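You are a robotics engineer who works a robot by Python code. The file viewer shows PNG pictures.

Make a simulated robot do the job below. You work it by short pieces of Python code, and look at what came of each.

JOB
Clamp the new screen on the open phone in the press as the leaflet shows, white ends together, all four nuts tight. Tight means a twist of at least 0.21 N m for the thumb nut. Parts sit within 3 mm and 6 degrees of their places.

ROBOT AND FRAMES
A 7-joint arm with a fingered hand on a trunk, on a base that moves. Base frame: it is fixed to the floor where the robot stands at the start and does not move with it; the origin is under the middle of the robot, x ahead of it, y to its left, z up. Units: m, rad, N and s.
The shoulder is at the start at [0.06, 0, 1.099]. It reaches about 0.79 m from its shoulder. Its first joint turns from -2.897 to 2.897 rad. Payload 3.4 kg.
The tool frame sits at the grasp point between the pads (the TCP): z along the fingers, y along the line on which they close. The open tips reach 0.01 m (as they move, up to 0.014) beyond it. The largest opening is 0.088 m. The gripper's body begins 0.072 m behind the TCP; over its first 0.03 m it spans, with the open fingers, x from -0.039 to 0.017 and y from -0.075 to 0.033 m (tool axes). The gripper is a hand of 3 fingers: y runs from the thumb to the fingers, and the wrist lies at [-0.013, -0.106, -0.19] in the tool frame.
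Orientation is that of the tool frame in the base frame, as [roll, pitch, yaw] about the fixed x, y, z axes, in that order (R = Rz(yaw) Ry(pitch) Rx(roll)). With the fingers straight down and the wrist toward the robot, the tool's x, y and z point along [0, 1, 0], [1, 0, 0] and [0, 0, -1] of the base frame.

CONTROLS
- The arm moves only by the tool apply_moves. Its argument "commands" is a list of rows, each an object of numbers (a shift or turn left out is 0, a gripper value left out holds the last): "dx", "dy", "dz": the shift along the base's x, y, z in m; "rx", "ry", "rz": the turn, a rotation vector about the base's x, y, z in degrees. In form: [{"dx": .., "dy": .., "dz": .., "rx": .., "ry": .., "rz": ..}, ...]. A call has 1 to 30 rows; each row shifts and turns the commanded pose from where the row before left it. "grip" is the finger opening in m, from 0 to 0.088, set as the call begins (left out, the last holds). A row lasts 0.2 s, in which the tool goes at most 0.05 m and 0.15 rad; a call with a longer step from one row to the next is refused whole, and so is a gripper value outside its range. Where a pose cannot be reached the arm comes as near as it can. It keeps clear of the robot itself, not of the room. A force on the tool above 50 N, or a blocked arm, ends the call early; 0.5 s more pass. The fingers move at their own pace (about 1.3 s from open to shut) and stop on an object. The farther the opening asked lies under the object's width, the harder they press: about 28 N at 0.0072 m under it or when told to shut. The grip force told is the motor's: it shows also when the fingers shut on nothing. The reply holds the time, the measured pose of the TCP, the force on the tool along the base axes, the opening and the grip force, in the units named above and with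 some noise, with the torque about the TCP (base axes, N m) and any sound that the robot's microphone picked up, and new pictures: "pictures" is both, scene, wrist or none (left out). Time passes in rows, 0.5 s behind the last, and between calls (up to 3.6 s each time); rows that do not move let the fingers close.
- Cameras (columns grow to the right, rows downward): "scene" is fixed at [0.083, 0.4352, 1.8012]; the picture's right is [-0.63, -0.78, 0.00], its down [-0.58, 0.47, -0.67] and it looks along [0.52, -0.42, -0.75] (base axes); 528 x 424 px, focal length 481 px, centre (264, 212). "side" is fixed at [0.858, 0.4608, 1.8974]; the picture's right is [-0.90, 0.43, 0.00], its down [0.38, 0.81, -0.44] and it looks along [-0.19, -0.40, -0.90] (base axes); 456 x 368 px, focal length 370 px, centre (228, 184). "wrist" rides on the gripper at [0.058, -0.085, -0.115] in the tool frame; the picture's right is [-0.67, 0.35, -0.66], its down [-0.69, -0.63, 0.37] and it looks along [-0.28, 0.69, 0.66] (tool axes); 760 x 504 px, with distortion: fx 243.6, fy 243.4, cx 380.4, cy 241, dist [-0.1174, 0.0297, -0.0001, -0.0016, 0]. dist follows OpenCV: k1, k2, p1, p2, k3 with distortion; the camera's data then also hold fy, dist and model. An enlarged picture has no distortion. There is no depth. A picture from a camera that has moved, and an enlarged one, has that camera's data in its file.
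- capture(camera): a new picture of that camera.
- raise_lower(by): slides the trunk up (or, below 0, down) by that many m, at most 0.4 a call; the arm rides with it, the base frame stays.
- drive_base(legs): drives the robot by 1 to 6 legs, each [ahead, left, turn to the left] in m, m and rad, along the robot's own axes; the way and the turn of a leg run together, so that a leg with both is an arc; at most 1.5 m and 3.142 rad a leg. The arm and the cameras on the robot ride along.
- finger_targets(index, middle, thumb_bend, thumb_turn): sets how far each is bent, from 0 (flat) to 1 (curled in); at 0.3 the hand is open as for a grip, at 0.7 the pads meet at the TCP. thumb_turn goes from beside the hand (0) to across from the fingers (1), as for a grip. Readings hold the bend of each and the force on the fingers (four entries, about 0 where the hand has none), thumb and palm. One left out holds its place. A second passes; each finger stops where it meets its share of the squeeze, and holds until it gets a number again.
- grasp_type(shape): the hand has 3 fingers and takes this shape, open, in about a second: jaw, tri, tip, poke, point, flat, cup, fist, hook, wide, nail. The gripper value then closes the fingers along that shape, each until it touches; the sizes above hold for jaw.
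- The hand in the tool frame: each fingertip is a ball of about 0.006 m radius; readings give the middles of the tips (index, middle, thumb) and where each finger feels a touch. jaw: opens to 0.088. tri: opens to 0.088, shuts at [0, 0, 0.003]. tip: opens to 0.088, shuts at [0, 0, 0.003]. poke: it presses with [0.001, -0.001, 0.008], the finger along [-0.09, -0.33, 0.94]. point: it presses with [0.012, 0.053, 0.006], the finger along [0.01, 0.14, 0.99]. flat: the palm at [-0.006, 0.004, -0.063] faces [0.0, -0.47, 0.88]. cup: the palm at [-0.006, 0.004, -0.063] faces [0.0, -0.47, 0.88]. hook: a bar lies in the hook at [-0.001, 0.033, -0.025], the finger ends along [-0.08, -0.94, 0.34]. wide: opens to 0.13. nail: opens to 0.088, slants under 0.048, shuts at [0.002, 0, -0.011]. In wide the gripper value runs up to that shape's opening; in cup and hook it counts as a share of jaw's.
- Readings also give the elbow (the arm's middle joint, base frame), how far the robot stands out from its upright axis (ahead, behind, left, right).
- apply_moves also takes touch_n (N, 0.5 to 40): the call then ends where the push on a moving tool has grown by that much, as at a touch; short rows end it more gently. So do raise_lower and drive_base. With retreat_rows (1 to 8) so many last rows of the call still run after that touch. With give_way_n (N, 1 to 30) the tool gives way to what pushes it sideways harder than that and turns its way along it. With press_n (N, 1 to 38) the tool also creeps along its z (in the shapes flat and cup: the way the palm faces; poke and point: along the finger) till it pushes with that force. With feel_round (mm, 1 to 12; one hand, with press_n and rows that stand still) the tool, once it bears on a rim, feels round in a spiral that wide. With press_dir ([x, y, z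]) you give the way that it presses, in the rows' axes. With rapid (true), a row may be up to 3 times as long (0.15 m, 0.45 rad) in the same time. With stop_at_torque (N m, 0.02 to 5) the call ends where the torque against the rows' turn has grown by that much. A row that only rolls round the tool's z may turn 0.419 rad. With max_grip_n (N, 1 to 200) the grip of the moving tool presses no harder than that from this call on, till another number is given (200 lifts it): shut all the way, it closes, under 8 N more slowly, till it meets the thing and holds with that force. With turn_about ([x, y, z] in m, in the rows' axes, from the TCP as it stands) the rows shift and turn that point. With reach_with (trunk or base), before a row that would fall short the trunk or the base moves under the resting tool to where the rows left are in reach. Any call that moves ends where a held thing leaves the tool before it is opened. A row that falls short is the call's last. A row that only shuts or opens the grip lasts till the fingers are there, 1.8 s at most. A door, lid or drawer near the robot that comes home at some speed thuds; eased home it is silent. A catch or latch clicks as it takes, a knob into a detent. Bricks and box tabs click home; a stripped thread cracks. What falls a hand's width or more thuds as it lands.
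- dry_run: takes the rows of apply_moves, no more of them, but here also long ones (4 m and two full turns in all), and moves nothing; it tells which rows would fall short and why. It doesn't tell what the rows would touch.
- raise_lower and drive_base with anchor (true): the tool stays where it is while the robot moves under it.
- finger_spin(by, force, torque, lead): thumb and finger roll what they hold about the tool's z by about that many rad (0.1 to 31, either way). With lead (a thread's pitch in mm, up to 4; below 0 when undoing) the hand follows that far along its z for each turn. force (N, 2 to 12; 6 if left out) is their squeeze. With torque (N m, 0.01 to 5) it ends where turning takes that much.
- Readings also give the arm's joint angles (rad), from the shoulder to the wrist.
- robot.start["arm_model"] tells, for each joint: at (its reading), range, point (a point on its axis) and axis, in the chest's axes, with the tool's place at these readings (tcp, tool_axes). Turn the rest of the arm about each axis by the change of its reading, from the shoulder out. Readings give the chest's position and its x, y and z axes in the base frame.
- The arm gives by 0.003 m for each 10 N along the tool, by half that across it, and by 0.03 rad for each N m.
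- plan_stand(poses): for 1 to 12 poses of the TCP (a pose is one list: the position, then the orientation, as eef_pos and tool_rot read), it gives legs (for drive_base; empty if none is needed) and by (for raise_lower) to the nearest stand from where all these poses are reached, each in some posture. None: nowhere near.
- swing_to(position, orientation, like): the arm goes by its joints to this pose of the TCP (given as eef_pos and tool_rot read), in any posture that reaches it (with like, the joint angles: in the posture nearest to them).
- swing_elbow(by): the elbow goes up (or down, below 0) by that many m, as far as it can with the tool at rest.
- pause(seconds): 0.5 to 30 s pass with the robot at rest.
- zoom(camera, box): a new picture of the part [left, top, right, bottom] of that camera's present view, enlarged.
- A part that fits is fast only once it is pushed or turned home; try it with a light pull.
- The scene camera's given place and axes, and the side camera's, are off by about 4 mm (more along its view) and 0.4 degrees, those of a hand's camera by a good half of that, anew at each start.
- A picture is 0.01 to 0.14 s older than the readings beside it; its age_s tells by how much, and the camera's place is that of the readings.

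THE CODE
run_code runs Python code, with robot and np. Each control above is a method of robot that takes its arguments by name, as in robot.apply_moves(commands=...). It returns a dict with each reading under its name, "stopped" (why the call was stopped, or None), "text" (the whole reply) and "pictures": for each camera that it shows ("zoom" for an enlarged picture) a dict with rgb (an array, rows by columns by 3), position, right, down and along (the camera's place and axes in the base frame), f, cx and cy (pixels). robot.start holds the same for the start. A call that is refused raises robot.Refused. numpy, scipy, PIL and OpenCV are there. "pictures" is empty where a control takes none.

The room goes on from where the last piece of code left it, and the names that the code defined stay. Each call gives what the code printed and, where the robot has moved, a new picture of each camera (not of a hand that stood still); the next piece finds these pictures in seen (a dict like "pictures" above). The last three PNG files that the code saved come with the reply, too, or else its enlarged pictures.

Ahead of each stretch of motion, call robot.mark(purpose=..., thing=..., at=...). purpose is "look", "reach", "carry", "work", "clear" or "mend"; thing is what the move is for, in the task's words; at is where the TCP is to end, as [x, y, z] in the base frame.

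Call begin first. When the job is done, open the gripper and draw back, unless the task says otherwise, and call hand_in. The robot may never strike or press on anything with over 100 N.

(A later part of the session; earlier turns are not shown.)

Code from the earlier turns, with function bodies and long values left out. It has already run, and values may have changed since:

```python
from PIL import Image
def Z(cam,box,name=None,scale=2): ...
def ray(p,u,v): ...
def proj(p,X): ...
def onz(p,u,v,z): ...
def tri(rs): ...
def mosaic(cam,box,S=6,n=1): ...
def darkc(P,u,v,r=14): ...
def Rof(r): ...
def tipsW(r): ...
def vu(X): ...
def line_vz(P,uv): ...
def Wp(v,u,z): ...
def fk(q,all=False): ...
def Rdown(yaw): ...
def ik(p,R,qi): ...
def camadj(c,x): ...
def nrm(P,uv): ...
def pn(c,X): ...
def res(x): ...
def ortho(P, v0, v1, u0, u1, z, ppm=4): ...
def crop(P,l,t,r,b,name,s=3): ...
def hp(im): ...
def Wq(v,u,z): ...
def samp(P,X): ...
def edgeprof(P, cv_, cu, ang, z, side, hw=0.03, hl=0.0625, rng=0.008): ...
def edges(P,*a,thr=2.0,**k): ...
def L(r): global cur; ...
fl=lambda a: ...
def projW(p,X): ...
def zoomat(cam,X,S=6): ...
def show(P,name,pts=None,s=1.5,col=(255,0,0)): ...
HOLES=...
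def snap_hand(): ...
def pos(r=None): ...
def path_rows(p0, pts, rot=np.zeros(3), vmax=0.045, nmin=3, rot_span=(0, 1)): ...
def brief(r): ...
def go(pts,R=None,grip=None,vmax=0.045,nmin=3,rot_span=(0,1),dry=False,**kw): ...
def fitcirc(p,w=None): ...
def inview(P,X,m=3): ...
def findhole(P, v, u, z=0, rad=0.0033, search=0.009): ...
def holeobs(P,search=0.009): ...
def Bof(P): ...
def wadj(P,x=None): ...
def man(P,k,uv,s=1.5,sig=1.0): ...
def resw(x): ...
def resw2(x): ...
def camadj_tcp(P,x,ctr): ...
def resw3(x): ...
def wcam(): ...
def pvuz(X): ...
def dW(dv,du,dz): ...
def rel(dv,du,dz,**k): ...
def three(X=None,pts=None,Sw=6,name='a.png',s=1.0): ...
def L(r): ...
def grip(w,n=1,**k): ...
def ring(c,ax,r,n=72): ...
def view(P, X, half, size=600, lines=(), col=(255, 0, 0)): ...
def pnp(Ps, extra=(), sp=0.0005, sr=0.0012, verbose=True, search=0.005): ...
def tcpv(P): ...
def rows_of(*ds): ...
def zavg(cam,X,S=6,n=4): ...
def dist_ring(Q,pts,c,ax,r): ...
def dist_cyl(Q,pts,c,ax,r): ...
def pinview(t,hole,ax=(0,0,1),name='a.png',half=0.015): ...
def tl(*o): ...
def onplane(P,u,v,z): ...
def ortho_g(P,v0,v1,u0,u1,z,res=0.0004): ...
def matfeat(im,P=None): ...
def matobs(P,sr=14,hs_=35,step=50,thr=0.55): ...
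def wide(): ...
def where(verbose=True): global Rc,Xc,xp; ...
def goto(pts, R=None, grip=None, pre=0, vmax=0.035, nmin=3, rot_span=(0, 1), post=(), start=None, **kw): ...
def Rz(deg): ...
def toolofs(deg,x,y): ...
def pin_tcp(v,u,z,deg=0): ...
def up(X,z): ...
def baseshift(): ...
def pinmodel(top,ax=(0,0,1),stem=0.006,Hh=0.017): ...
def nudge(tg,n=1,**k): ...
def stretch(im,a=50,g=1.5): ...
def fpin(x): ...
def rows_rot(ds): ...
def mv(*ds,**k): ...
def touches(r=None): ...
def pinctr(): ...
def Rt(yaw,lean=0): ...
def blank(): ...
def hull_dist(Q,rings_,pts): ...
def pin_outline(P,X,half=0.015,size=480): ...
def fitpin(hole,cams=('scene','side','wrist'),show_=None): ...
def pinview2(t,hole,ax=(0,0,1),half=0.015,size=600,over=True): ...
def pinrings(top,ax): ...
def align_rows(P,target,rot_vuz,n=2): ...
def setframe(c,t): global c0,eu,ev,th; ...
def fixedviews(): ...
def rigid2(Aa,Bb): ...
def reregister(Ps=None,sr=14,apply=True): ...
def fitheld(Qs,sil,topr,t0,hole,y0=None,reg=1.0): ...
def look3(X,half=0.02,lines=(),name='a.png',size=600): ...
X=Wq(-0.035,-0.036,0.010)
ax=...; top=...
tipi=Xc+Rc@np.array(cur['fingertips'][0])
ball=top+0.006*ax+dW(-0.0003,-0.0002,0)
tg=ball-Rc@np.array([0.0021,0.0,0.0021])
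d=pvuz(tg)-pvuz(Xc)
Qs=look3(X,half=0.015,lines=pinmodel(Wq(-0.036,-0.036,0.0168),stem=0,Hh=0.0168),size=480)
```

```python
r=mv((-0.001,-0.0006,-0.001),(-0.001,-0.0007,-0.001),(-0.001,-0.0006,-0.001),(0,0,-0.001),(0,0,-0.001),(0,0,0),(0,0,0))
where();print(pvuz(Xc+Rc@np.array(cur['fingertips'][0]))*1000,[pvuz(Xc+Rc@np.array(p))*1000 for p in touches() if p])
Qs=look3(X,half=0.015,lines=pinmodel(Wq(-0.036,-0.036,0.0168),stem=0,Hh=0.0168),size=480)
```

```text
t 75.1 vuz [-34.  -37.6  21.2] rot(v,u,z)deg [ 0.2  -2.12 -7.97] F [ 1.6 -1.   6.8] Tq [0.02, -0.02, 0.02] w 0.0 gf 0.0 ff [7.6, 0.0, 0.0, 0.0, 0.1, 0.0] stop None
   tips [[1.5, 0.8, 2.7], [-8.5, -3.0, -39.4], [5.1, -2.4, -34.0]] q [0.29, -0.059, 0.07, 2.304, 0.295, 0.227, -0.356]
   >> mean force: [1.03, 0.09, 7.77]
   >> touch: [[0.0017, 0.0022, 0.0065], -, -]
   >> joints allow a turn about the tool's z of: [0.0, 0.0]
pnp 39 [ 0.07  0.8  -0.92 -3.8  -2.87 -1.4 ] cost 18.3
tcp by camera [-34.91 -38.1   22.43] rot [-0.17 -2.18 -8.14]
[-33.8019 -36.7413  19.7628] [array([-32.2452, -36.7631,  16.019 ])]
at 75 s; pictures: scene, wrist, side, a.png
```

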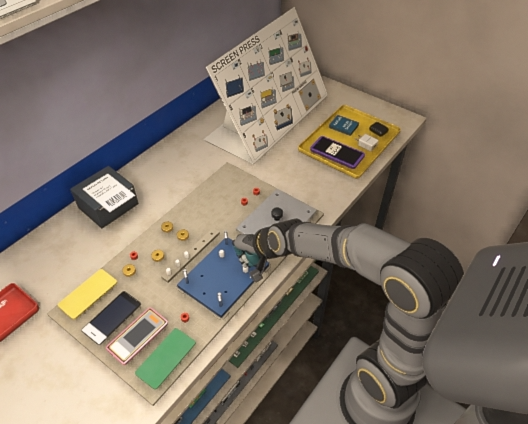

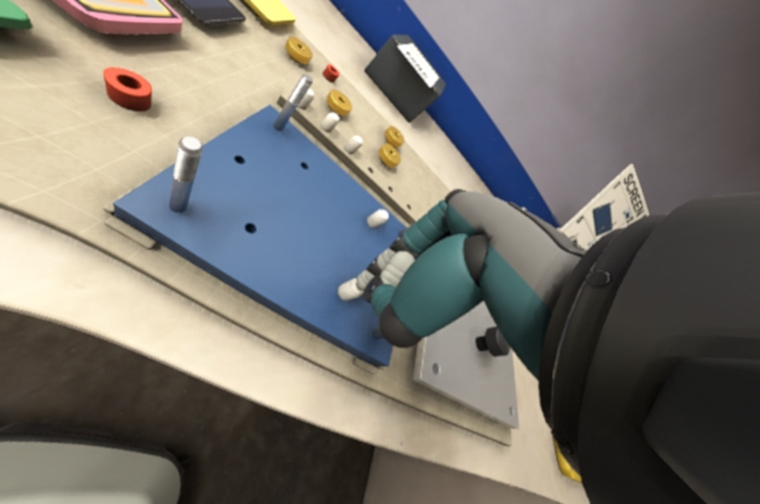

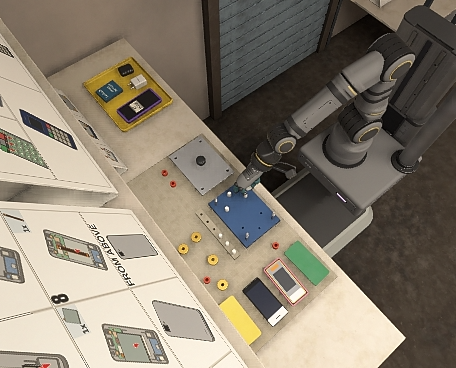

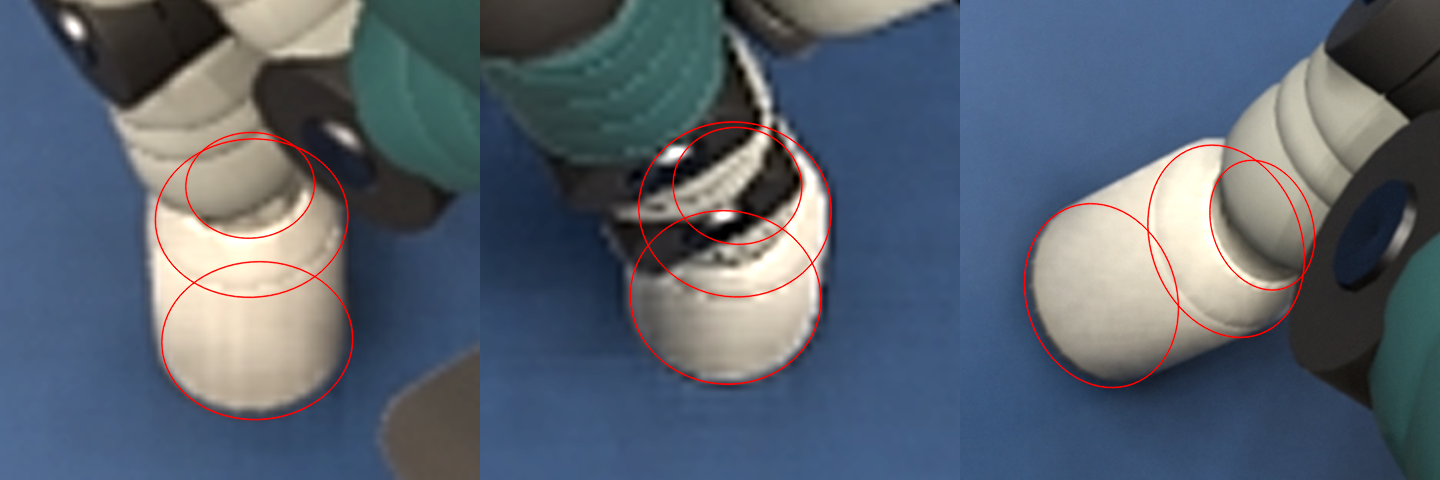

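```python
r=mv((-0.0004,0,-0.0015),(-0.0004,0,-0.0015),(-0.0002,0,-0.001),(0,0,0),(0,0,0))
where()
Qs=look3(X,half=0.015,lines=pinmodel(Wq(-0.036,-0.036,0.0168),stem=0,Hh=0.0168),size=480)
```

```text
t 76.2 vuz [-34.2 -38.2  21.4] rot(v,u,z)deg [ 0.05 -2.57 -8.2 ] F [ 2.5 -1.  15.9] Tq [0.05, -0.06, -0.02] w 0.0 gf 0.1 ff [15.9, 0.0, 0.0, 0.1, 0.0, 0.0] stop None
   tips [[1.5, 0.8, 2.7], [-8.5, -3.0, -39.4], [5.1, -2.4, -34.0]] q [0.286, -0.058, 0.066, 2.309, 0.311, 0.215, -0.374]
   >> mean force: [2.73, 0.73, 15.4]
   >> touch: [[0.0018, 0.0019, 0.0078], -, -]
   >> joints allow a turn about the tool's z of: [0.0, 0.0]
pnp 38 [-0.77 -0.08 -0.93 -2.12 -2.97 -1.28] cost 19.0
tcp by camera [-34.91 -38.55  21.82] rot [-0.23 -2.54 -8.19]
at 76 s; pictures: scene, wrist, side, a.png
```

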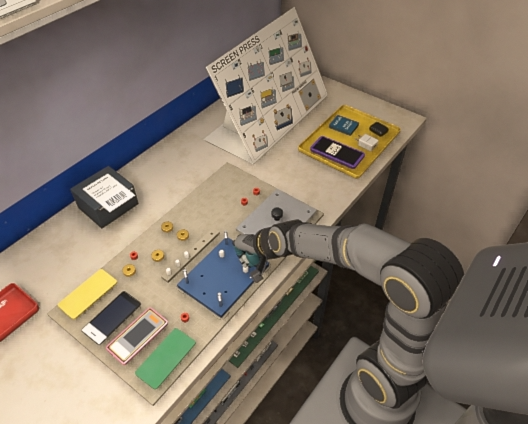

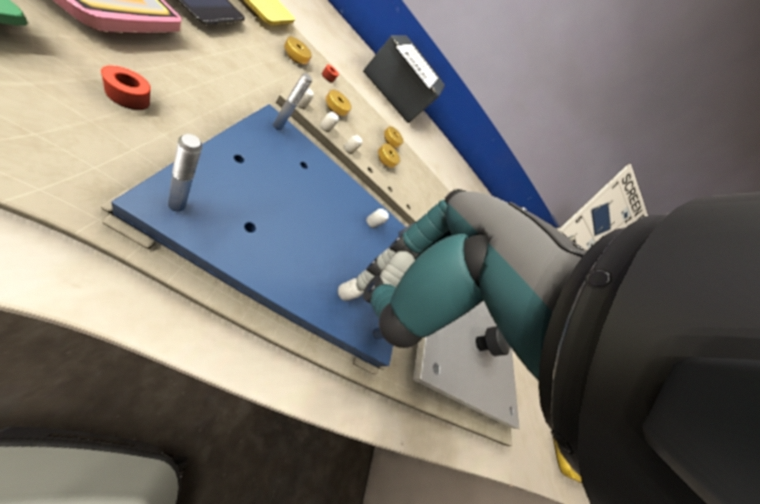

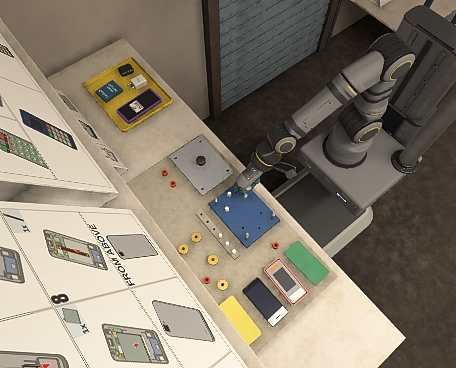

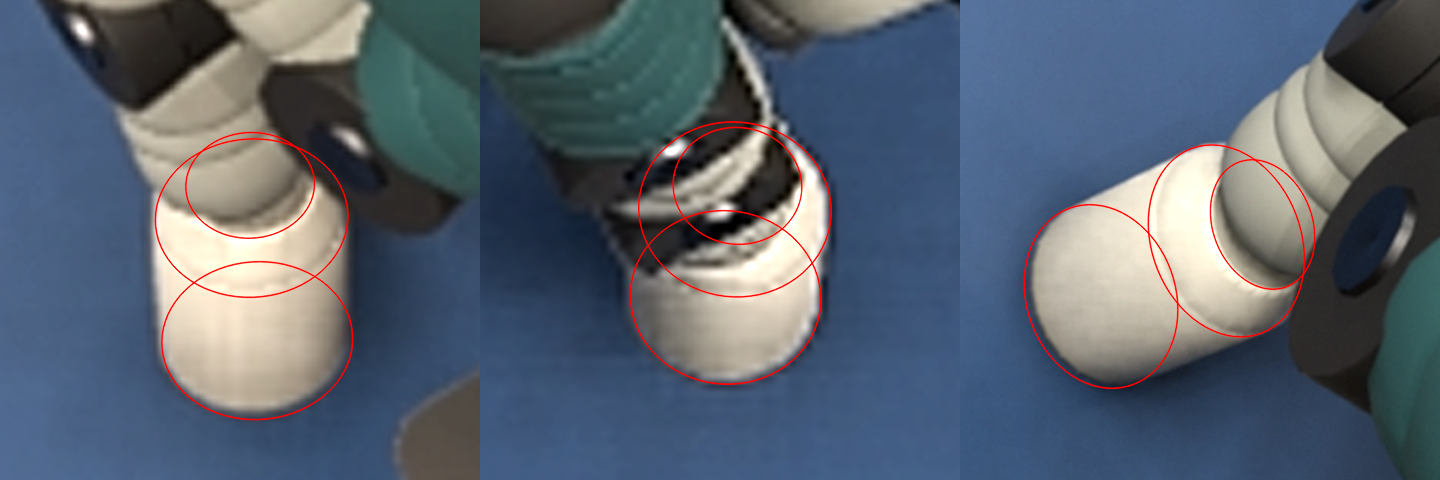

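```python
PINOFF=(-0.0012,0.0017)
tg=pin_tcp(0.10295,0.015,0.0082,-15)
robot.mark(purpose='reach',thing='fourth locating pin',at=fl(tg))
goto([up(Xc,0.045),up(Xc,0.06)+dW(0.02,0.01,0),up(tg,0.065),up(tg,0.05)],Rt(-15,-1.5),vmax=0.04,rot_span=(0.2,1),start=Xc-[0,0,0.005])
r=L(robot.grasp_type(shape='jaw'));brief(r)
reregister(sr=8);where()
x2,i2=fitpin(HOLES['h_nm'],('scene','side'));x3,i3=fitpin(HOLES['h_m']);x1,i1=fitpin(HOLES['h_xm'])
Image.fromarray(np.hstack(i2+i3)).save('a.png')
```

```text
t 78.1 vuz [100.   18.4  47.5] rot(v,u,z)deg [ -0.04  -0.72 -14.78] F [0.1 1.4 0.2] Tq [0.01, 0.01, 0.02] w 0.0 gf 0.1 ff [0.0, 0.0, 0.0, 0.1, 0.1, 0.1] stop None
   tips [[2.6, 0.3, 2.5], [-8.5, -3.0, -39.4], [5.1, -2.4, -34.0]] q [0.099, 0.358, 0.147, 1.686, -0.449, 0.501, 0.593]
   >> joints allow a turn about the tool's z of: [1.745, -1.92]
t 79.0 vuz [100.   18.4  47.5] rot(v,u,z)deg [ -0.04  -0.72 -14.78] F [-0.4  0.2 -0.4] Tq [0.01, -0.03, 0.02] w 0.079 gf 0.0 ff [0.0, 0.0, 0.1, 0.1, 0.0, 0.1] stop None
   tips [[4.8, 46.8, 3.4], [-8.4, 43.3, 4.4], [1.7, -47.1, 1.6]] q [0.099, 0.356, 0.145, 1.688, -0.449, 0.499, 0.593]
mat shift [-0.05 -0.04] deg -0.028 n 156 156 err 0.29
pnp 52 [-0.8  -0.32 -0.57 -1.62  0.15 -0.41] cost 9.3
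tcp by camera [100.16  17.78  47.64] rot [ -0.18  -0.75 -14.81]
numpy/_core/fromnumeric.py:3860: RuntimeWarning: Mean of empty slice.
  return _methods._mean(a, axis=axis, dtype=dtype,
numpy/_core/_methods.py:144: RuntimeWarning: invalid value encountered in divide
  ret = ret.dtype.type(ret / rcount)
pin foot [-35.43 -36.25  -0.14] lean deg [-1.1  1.6] shoulder [-35.69 -35.89] n [115] rms 3.4
pin foot [  0.36 -68.57   0.37] lean deg [-0.5  1. ] shoulder [  0.25 -68.33] n [112, 94] rms 1.9
pin foot [ 36.28 -36.07   0.86] lean deg [1.  0.9] shoulder [ 36.52 -35.85] n [111, 136] rms 2.4
at 79 s; pictures: scene, wrist, side, a.png
```

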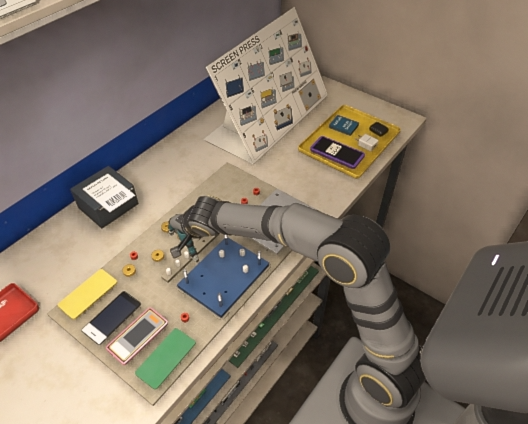

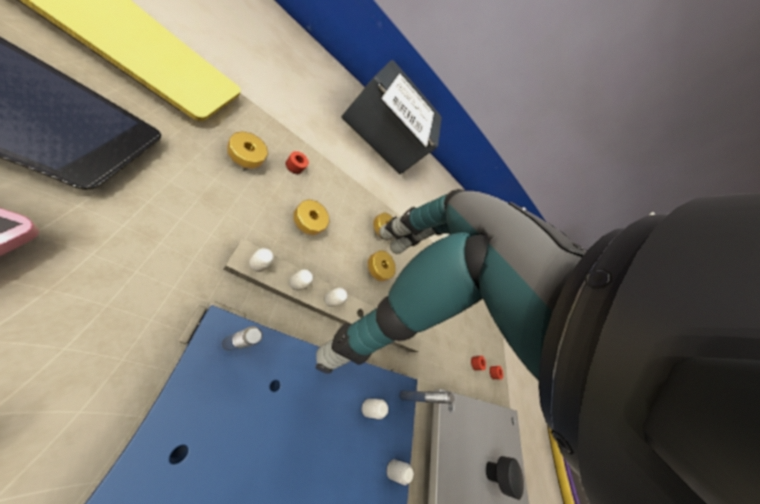

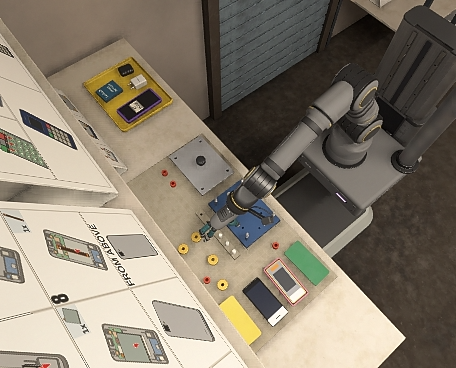

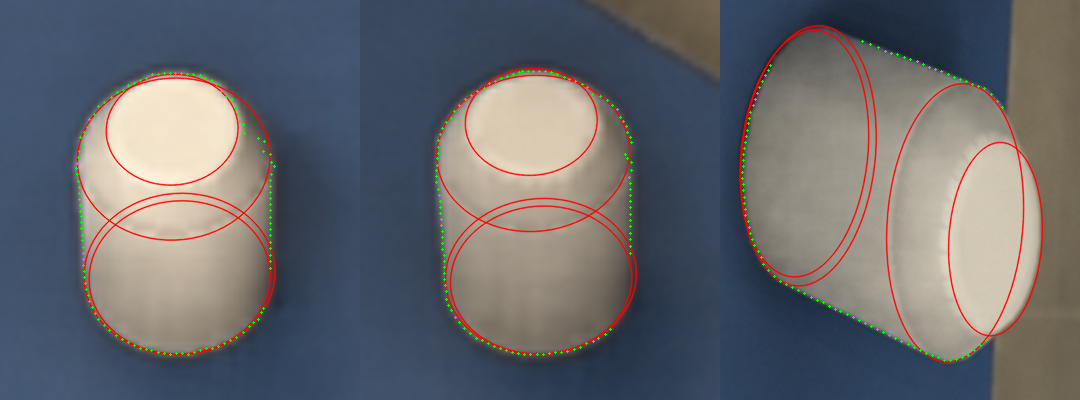

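```python
PINOFF=(-0.0009,0.0018)
tg=pin_tcp(0.10295,0.015,0.0082,-15)
goto([up(tg,0.03),tg],Rt(-15,-1.2),grip=0.026,vmax=0.011)
where();print(pvuz(tg)*1000)
Qs=look3(Wq(0.10295,0.015,0.005),half=0.02,lines=pinmodel(Wq(0.10295,0.015,0.0129),stem=0,Hh=0.0168),size=420)
```

```text
t 81.0 vuz [101.8  16.3   9. ] rot(v,u,z)deg [ -0.18  -1.4  -14.81] F [ 0.2  0.5 -0.3] Tq [0.02, 0.0, 0.03] w 0.0253 gf 0.0 ff [0.1, 0.0, 0.1, 0.1, 0.0, 0.0] stop None
   tips [[5.2, 19.4, 3.3], [-8.5, 19.0, 3.6], [-0.5, -19.0, 2.1]] q [0.044, 0.415, 0.077, 1.737, -0.531, 0.384, 0.695]
   >> joints allow a turn about the tool's z of: [1.745, -1.92]
pnp 32 [ 0.36  0.36 -0.19 -5.36  0.07 -0.35] cost 8.8
tcp by camera [102.37  16.15   9.09] rot [ -0.42  -1.24 -14.85]
[101.4443  16.3352   8.2   ]
at 81 s; pictures: scene, wrist, side, a.png
```

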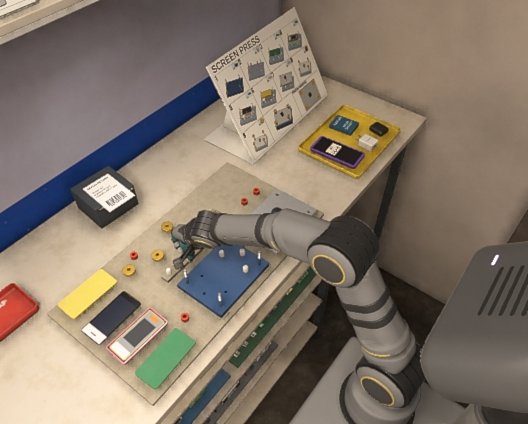

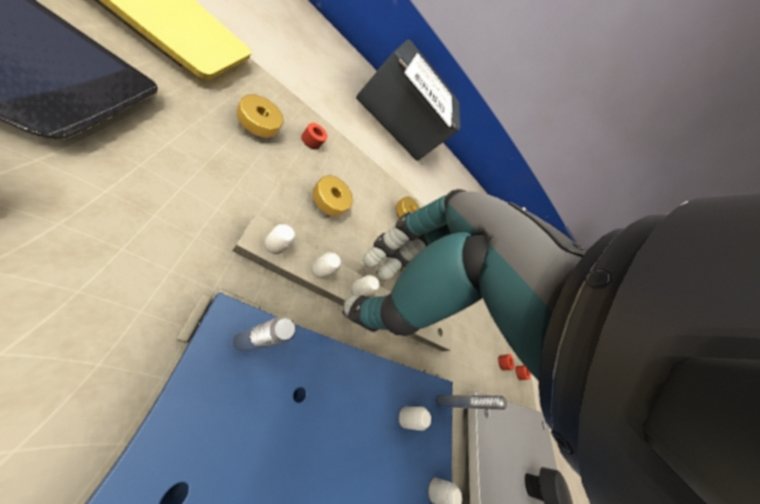

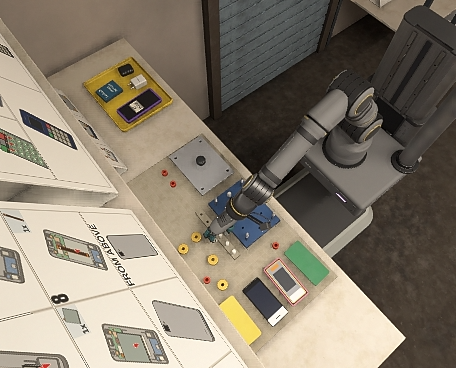

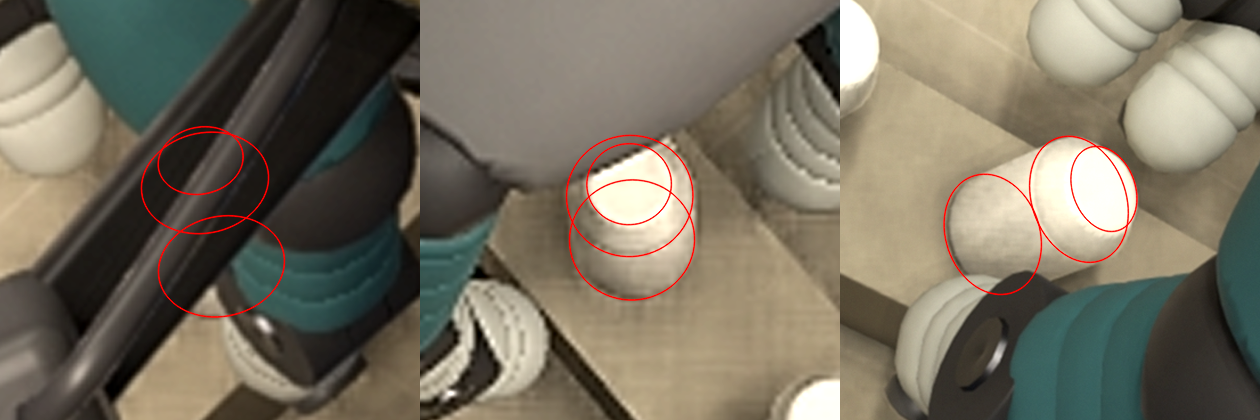

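```python
def close_at(tg,force,n=5):
    d=tg-Xc;rows=[dict(dx=float(d[0]),dy=float(d[1]),dz=float(d[2]))]+[{'dx':0.0}]*n
    r=L(robot.apply_moves(commands=rows,grip=0.0,max_grip_n=force,pictures='none'));brief(r);return r
close_at(tg,15)
where();m=pinctr()
ok=m is not None and -0.003<(Rc.T@(m-Xc))[0]<0.0015
print(ok)
if ok:
    tg=pin_tcp(-0.036,0.036,0.0245,-15)
    robot.mark(purpose='carry',thing='fourth locating pin',at=fl(up(tg,0.011)))
    goto([up(Xc,0.028),up(Xc,0.05),up(tg,0.055),up(tg,0.036),tg],vmax=0.035)
    where();print(pvuz(tg)*1000);m=pinctr()
    t=Xc+Rc@np.array([-0.0009,0.0018,-0.005]);print(pvuz(t)*1000)
    Qs=pinview2(t,HOLES['h_np'])
```

```text
t 83.2 vuz [101.1  16.8   8.1] rot(v,u,z)deg [ -0.13  -1.41 -14.81] F [ 1.5 -0.1  0. ] Tq [0.02, -0.03, -0.02] w 0.0053 gf 11.4 ff [7.0, 5.1, 0.0, 0.1, 7.8, 0.0] stop None
   tips [[4.6, 5.3, 2.8], [-10.2, 7.0, 3.4], [0.3, -8.9, 2.7]] q [0.04, 0.412, 0.073, 1.747, -0.534, 0.375, 0.698]
   >> mean force: [1.01, 0.28, 0.31]
   >> touch: [[0.0011, 0.0045, 0.0027], [-0.0071, 0.0051, 0.0026], [-0.0015, -0.0049, 0.0023]]
   >> joints allow a turn about the tool's z of: [1.745, -1.92]
pnp 35 [-1.03 -0.09 -0.74 -0.93 -2.71 -1.94] cost 9.8
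tcp by camera [101.25  16.45   7.83] rot [ -0.23  -1.48 -14.83]
pin by touch: tool [-3.3  0.7] 5.8 world [101.1  13.1   5.3]
False
at 83 s; pictures: scene, wrist, side, 632_zoom.png, 633_zoom.png, 634_zoom.png
```

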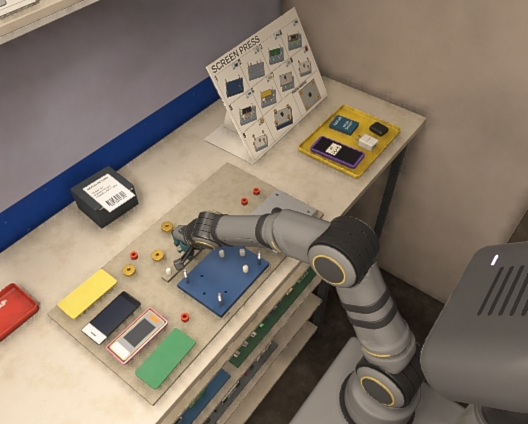

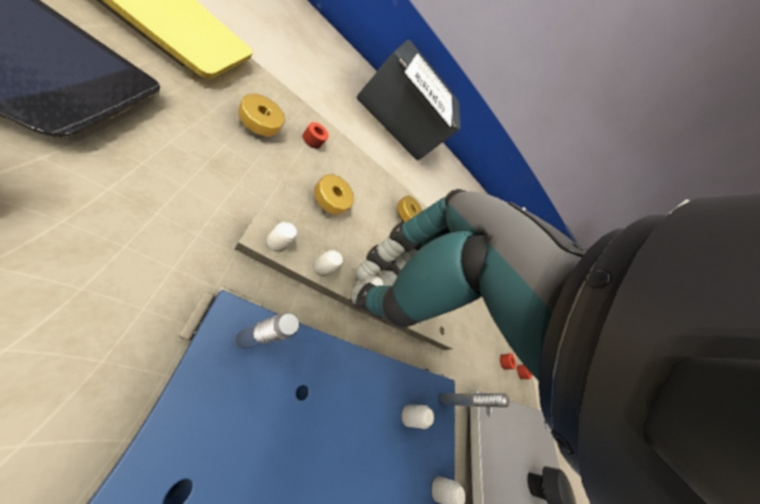

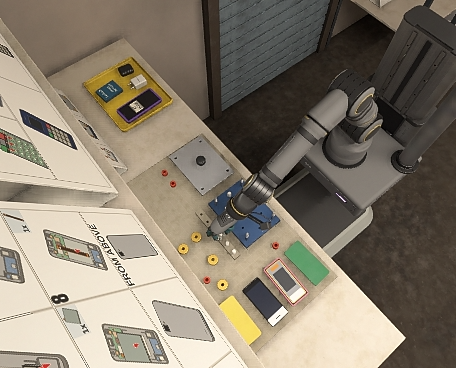

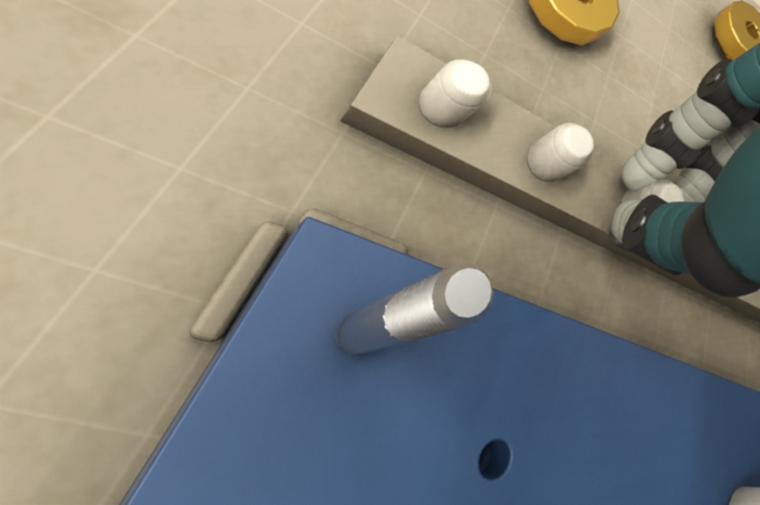

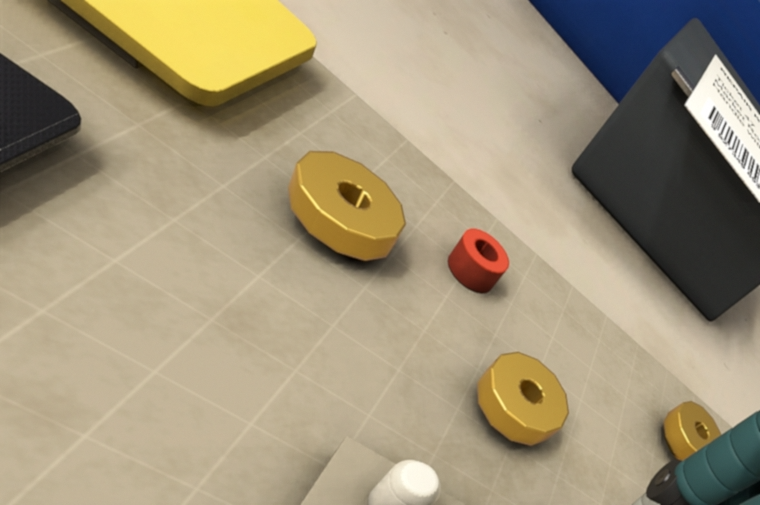

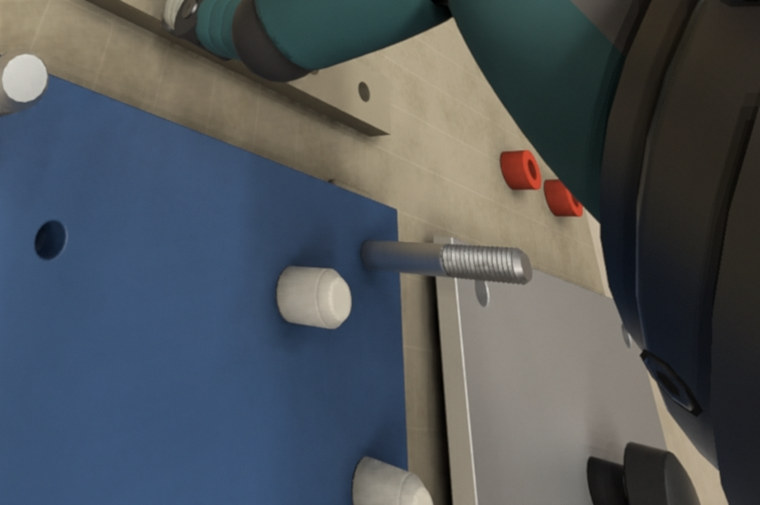

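```python
PINOFF=(-0.0028,0.0012)
tg=pin_tcp(-0.036,0.036,0.0255,-15)
robot.mark(purpose='carry',thing='fourth locating pin',at=fl(up(tg,0.011)))
goto([up(Xc,0.028),up(Xc,0.05),up(tg,0.055),up(tg,0.036),tg],vmax=0.035)
where();print(pvuz(tg)*1000);m=pinctr()
t=Xc+Rc@np.array([-0.0028,0.0012,-0.005]);print(pvuz(t)*1000)
Qs=pinview2(t,HOLES['h_np'])
```

```text
t 85.6 vuz [-37.8  37.8  25.9] rot(v,u,z)deg [ -0.07  -1.47 -14.76] F [-0.3 -0.7  0.7] Tq [0.04, -0.01, -0.04] w 0.0046 gf 10.2 ff [5.1, 5.1, 0.1, 0.0, 8.8, 0.1] stop None
   tips [[5.8, 5.1, 3.9], [-10.2, 7.0, 3.4], [0.3, -8.9, 2.7]] q [0.07, -0.096, 0.169, 2.323, -0.635, 0.333, 0.89]
   >> touch: [[0.0025, 0.0024, 0.0027], [-0.0068, 0.0048, 0.003], [-0.0002, -0.0045, 0.0018]]
   >> joints allow a turn about the tool's z of: [3.142, 0.0]
pnp 37 [-0.19  0.38 -0.48 -2.08 -2.05 -1.29] cost 11.4
tcp by camera [-37.61  38.81  26.11] rot [ -0.23  -1.48 -14.9 ]
[-36.4344  39.0152  25.5   ]
pin by touch: tool [-2.9  0.5] 5.7 world [-37.8  35.8  23.6]
[-37.2979  35.8317  31.1394]
at 86 s; pictures: scene, wrist, side, a.png
```

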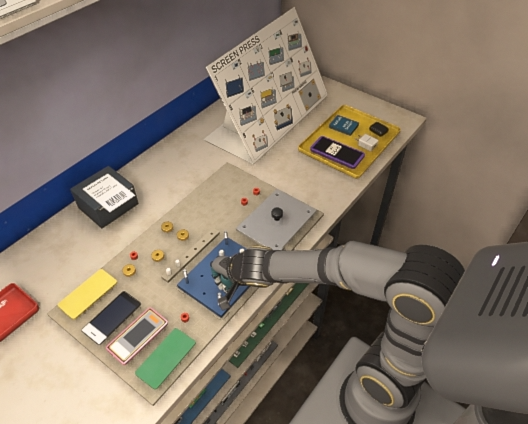

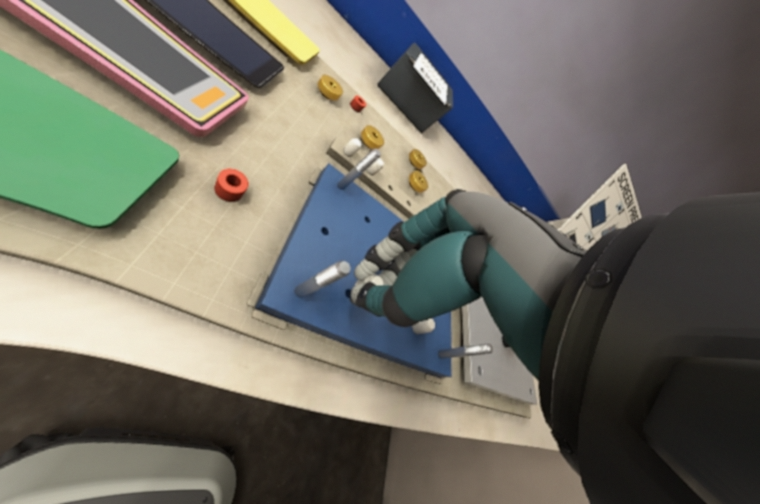

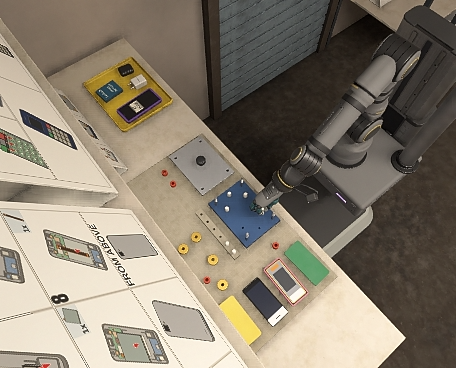

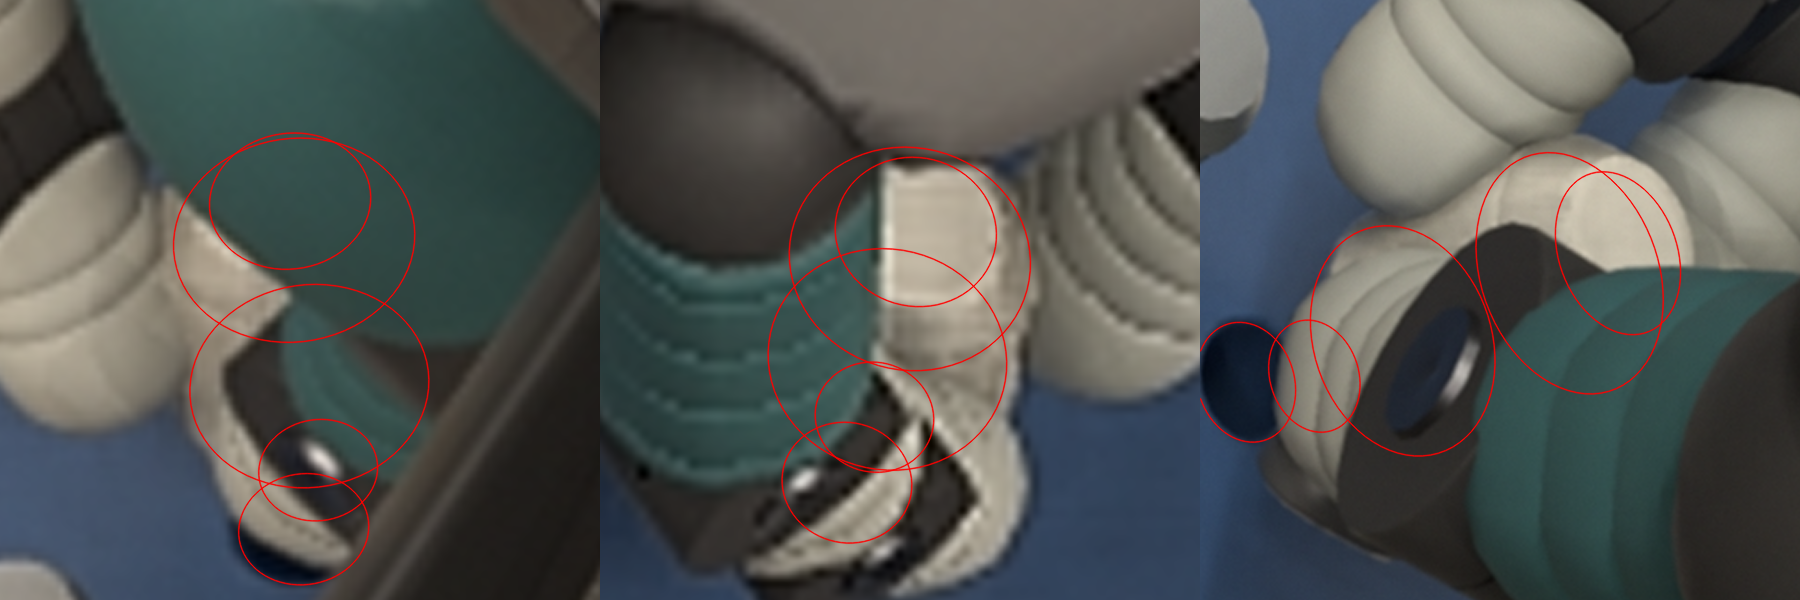

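```python
top,ax=fitheld(Qs,[[(163,235),(185,400),(192,430)],[(425,260),(418,340)],[(130,250),(150,222),(178,212),(380,135),(430,152),(475,200),(493,255)]],
 [[],[(390,235),(330,305),(365,285)],[(378,210),(390,250)]],t,HOLES['h_np'])
```

```text
top [-36.51  35.8   32.08] lean [ 2.7 -2.6] foot [-37.31  36.55  15.32] tip [-37.68  36.9    7.53] res [ 1. -1. -2. -5. -0.  0. -2.  3.  0.  1.  1.  4. -0.  2.  1. -4. -1. -2. -5.]
at 86 s; pictures: a.png
```

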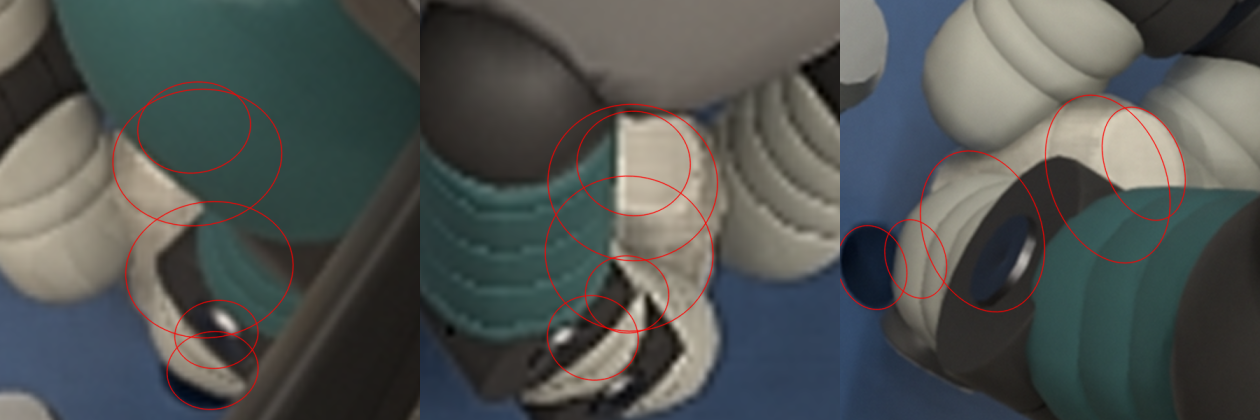

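```python
tip=top-0.0246*ax
r=mv(*align_rows(tip,Wq(-0.0359,0.0361,0.003),(-2.2,-2.3,0)),(0,0,-0.001),(0,0,-0.002),(0,0,-0.002),(0,0,-0.002),(0,0,-0.002),touch_n=3)
where();pinctr()
t=Wq(-0.0359,0.0361,0.0228)
Qs=pinview2(t,HOLES['h_np'],size=480)
```

```text
t 87.6 vuz [-35.2  38.1  15.3] rot(v,u,z)deg [ -1.76  -3.69 -14.82] F [ 0.3  0.1 -3.1] Tq [0.0, 0.02, -0.04] w 0.0057 gf 13.3 ff [9.3, 8.8, 0.0, 0.0, 10.1, 0.0] stop stopped in row 7: the force on the tool changed by as much as was asked; the commanded pose now lies on the row's line, as far along as the tool got
   tips [[5.4, 4.5, 2.7], [-10.2, 7.0, 3.4], [-0.4, -9.2, 0.7]] q [0.122, -0.079, 0.246, 2.365, -0.937, 0.298, 1.194]
   >> touch: [[0.0023, 0.0024, 0.0032], [-0.0071, 0.0052, 0.0028], [-0.0012, -0.0049, 0.0024]]
   >> joints allow a turn about the tool's z of: [3.316, 0.0]
   >> stopped in row 7: the force on the tool changed by as much as was asked; the commanded pose now lies on the row's line, as far along as the tool got
pnp 38 [-0.59  0.23 -1.45 -1.34 -0.45 -0.67] cost 11.3
tcp by camera [-36.65  38.43  15.04] rot [ -2.06  -3.85 -14.84]
pin by touch: tool [-3.3  0.6] 5.9 world [-36.7  34.9  12.4]
at 88 s; pictures: scene, wrist, side, a.png
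```

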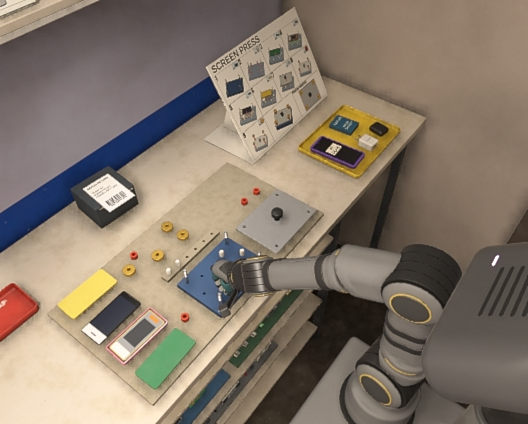

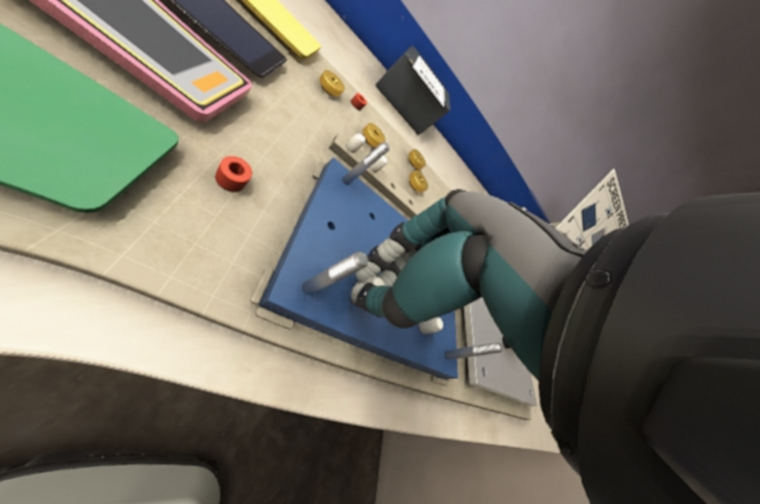

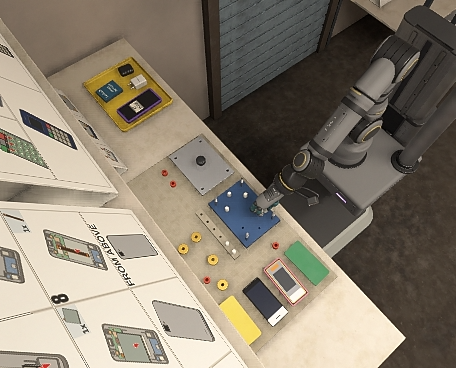

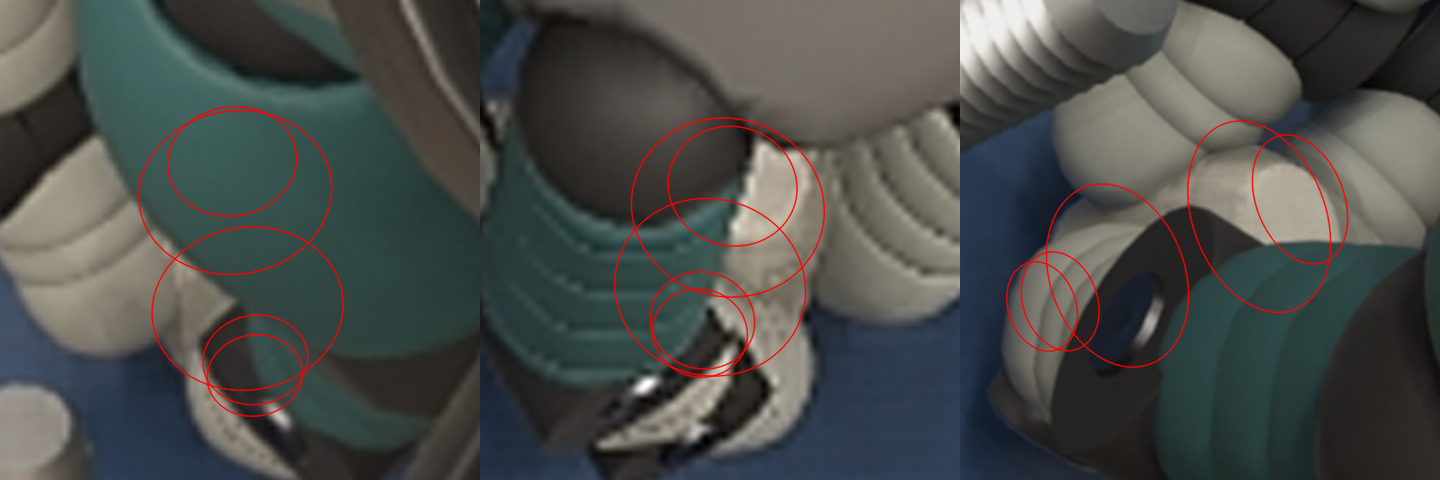

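```python
robot.mark(purpose='work',thing='fourth locating pin',at=fl(up(Xc,0.0105)))
r=mv((0.0003,0.0008,-0.0015),*[(0,0,-0.002)]*4,(0,0,-0.001),touch_n=16)
where();pinctr()
t=Wq(-0.0359,0.0361,0.0168)
Qs=pinview2(t,HOLES['h_np'],size=480)
```

```text
t 89.3 vuz [-36.2  37.7   9.5] rot(v,u,z)deg [ -1.81  -4.09 -14.81] F [-2.  -0.1 13. ] Tq [0.01, 0.09, -0.01] w 0.0048 gf 14.5 ff [7.0, 9.1, 0.1, 0.0, 19.8, 0.1] stop None
   tips [[5.3, 3.9, 2.8], [-9.6, 8.2, 2.4], [0.6, -8.4, 1.4]] q [0.134, -0.058, 0.262, 2.37, -1.031, 0.288, 1.295]
   >> touch: [[0.0019, 0.0026, 0.0025], [-0.0078, 0.0055, 0.0026], [-0.0004, -0.0071, 0.0041]]
   >> joints allow a turn about the tool's z of: [3.316, 0.0]
   >> heard: snap
pnp 34 [ 1.22 -0.25 -0.64  0.19 -1.05 -1.43] cost 9.8
tcp by camera [-36.51  39.39   9.3 ] rot [ -2.    -4.08 -14.85]
pin by touch: tool [-4.5 -1. ] 7.3 world [-38.4  35.2   6.3]
at 89 s; pictures: scene, wrist, side, a.png
```

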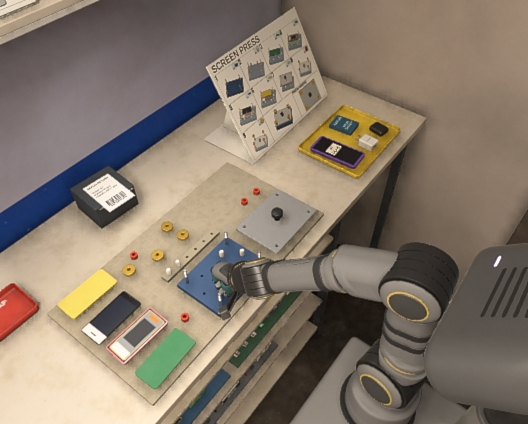

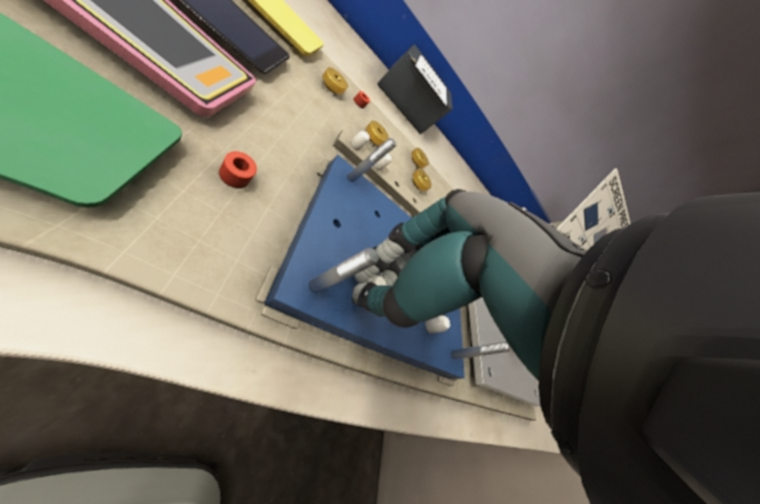

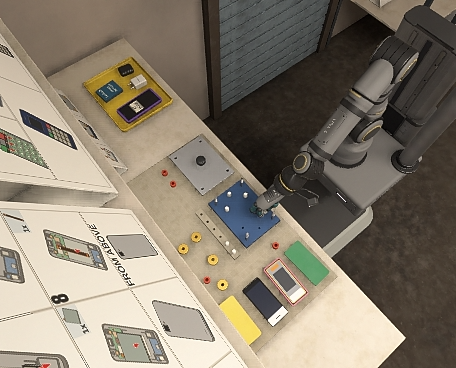

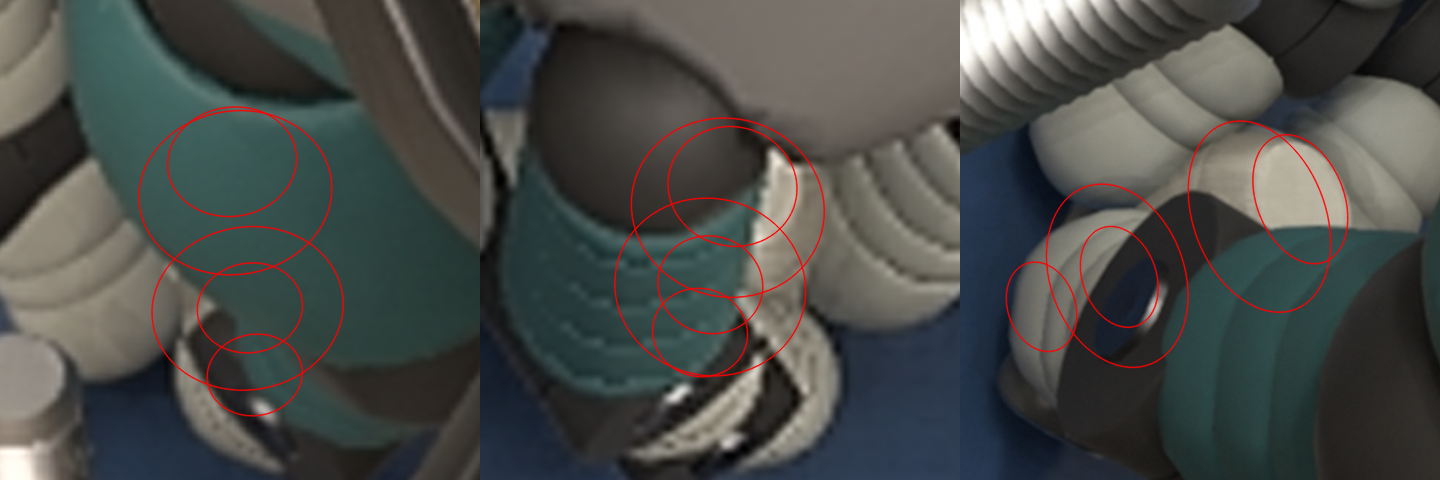

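```python
r=mv((0.0003,0,0.003),(0.0003,0,0.003),(0,0,0.0006),(0,0,0),(0,0,0))
robot.mark(purpose='clear',thing='fourth locating pin',at=fl(Xc))
grip(0.026)
where()
PINOFF=(-0.0004,0.0016)
tg=pin_tcp(0.10295,0.045,0.0084,-15)
robot.mark(purpose='reach',thing='fifth locating pin',at=fl(tg))
goto([up(Xc,0.032),up(Xc,0.045)+dW(0.01,-0.005,0),Wq(0.06,0.03,0.05),up(tg,0.042),up(tg,0.028),tg],Rt(-15,-1.2),vmax=0.035,rot_span=(0.15,0.75))
where();print(pvuz(tg)*1000)
x4,i4=fitpin(HOLES['h_np'])
Qs=look3(Wq(0.10295,0.045,0.005),half=0.02,lines=pinmodel(Wq(0.10295,0.045,0.0129),stem=0,Hh=0.0168),size=400)
Image.fromarray(np.hstack([np.array(Image.open('a.png'))[:,400:]]+i4)).save('a.png')
```

```text
t 90.9 vuz [-35.3  38.8  11.3] rot(v,u,z)deg [ -1.79  -3.97 -14.76] F [ 1.2 -0.2 -3.7] Tq [-0.02, 0.02, 0.0] w 0.0045 gf 14.9 ff [12.6, 13.1, 0.0, 0.0, 12.7, 0.0] stop None
   tips [[4.1, 3.9, 3.3], [-8.1, 7.1, 3.6], [-0.3, -9.6, 1.6]] q [0.131, -0.065, 0.255, 2.367, -0.99, 0.291, 1.25]
   >> mean force: [-0.4, 0.19, -3.86]
   >> touch: [[0.0012, 0.0023, 0.0029], [-0.0066, 0.0048, 0.0035], [-0.001, -0.0063, 0.0016]]
   >> joints allow a turn about the tool's z of: [3.316, 0.0]
t 92.6 vuz [-35.3  38.6  11.4] rot(v,u,z)deg [ -1.91  -3.96 -14.81] F [-0.2 -0.9 -0.2] Tq [0.01, 0.03, -0.02] w 0.0268 gf 0.0 ff [0.0, 0.0, 0.0, 0.1, 0.4, 0.0] stop None
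   tips [[4.6, 18.6, 2.3], [-9.9, 19.4, 2.9], [-0.1, -19.9, 1.5]] q [0.131, -0.063, 0.255, 2.365, -0.991, 0.291, 1.251]
   >> mean force: [-0.12, 0.05, -0.28]
   >> touch: [-, -, [0.0034, -0.0233, 0.0098]]
   >> joints allow a turn about the tool's z of: [3.316, 0.0]
pnp 37 [-0.68  0.4  -0.81 -0.62 -0.99 -2.55] cost 10.8
tcp by camera [-35.57  38.62  10.91] rot [ -2.04  -3.89 -14.83]
t 94.9 vuz [102.5  47.5  10.4] rot(v,u,z)deg [ -0.48  -1.01 -15.15] F [-0.8  0.5 -1.1] Tq [0.0, 0.01, 0.03] w 0.0273 gf 0.0 ff [0.1, 0.1, 0.1, 0.0, 0.0, 0.1] stop None
   tips [[4.6, 18.6, 2.3], [-9.9, 19.4, 2.9], [-0.1, -18.6, 1.7]] q [0.014, 0.424, 0.134, 1.721, -0.663, 0.445, 0.862]
   >> joints allow a turn about the tool's z of: [1.745, -2.094]
pnp 34 [-0.19  0.75 -0.61 -2.78 -3.   -2.38] cost 7.7
tcp by camera [102.34  46.5   10.28] rot [ -0.74  -1.03 -15.18]
[101.508   45.8005   8.4   ]
pin foot [-35.35  35.44  -0.36] lean deg [-2.1  0.3] shoulder [-35.84  35.5 ] n [108] rms 3.7
at 95 s; pictures: scene, wrist, side, a.png
```

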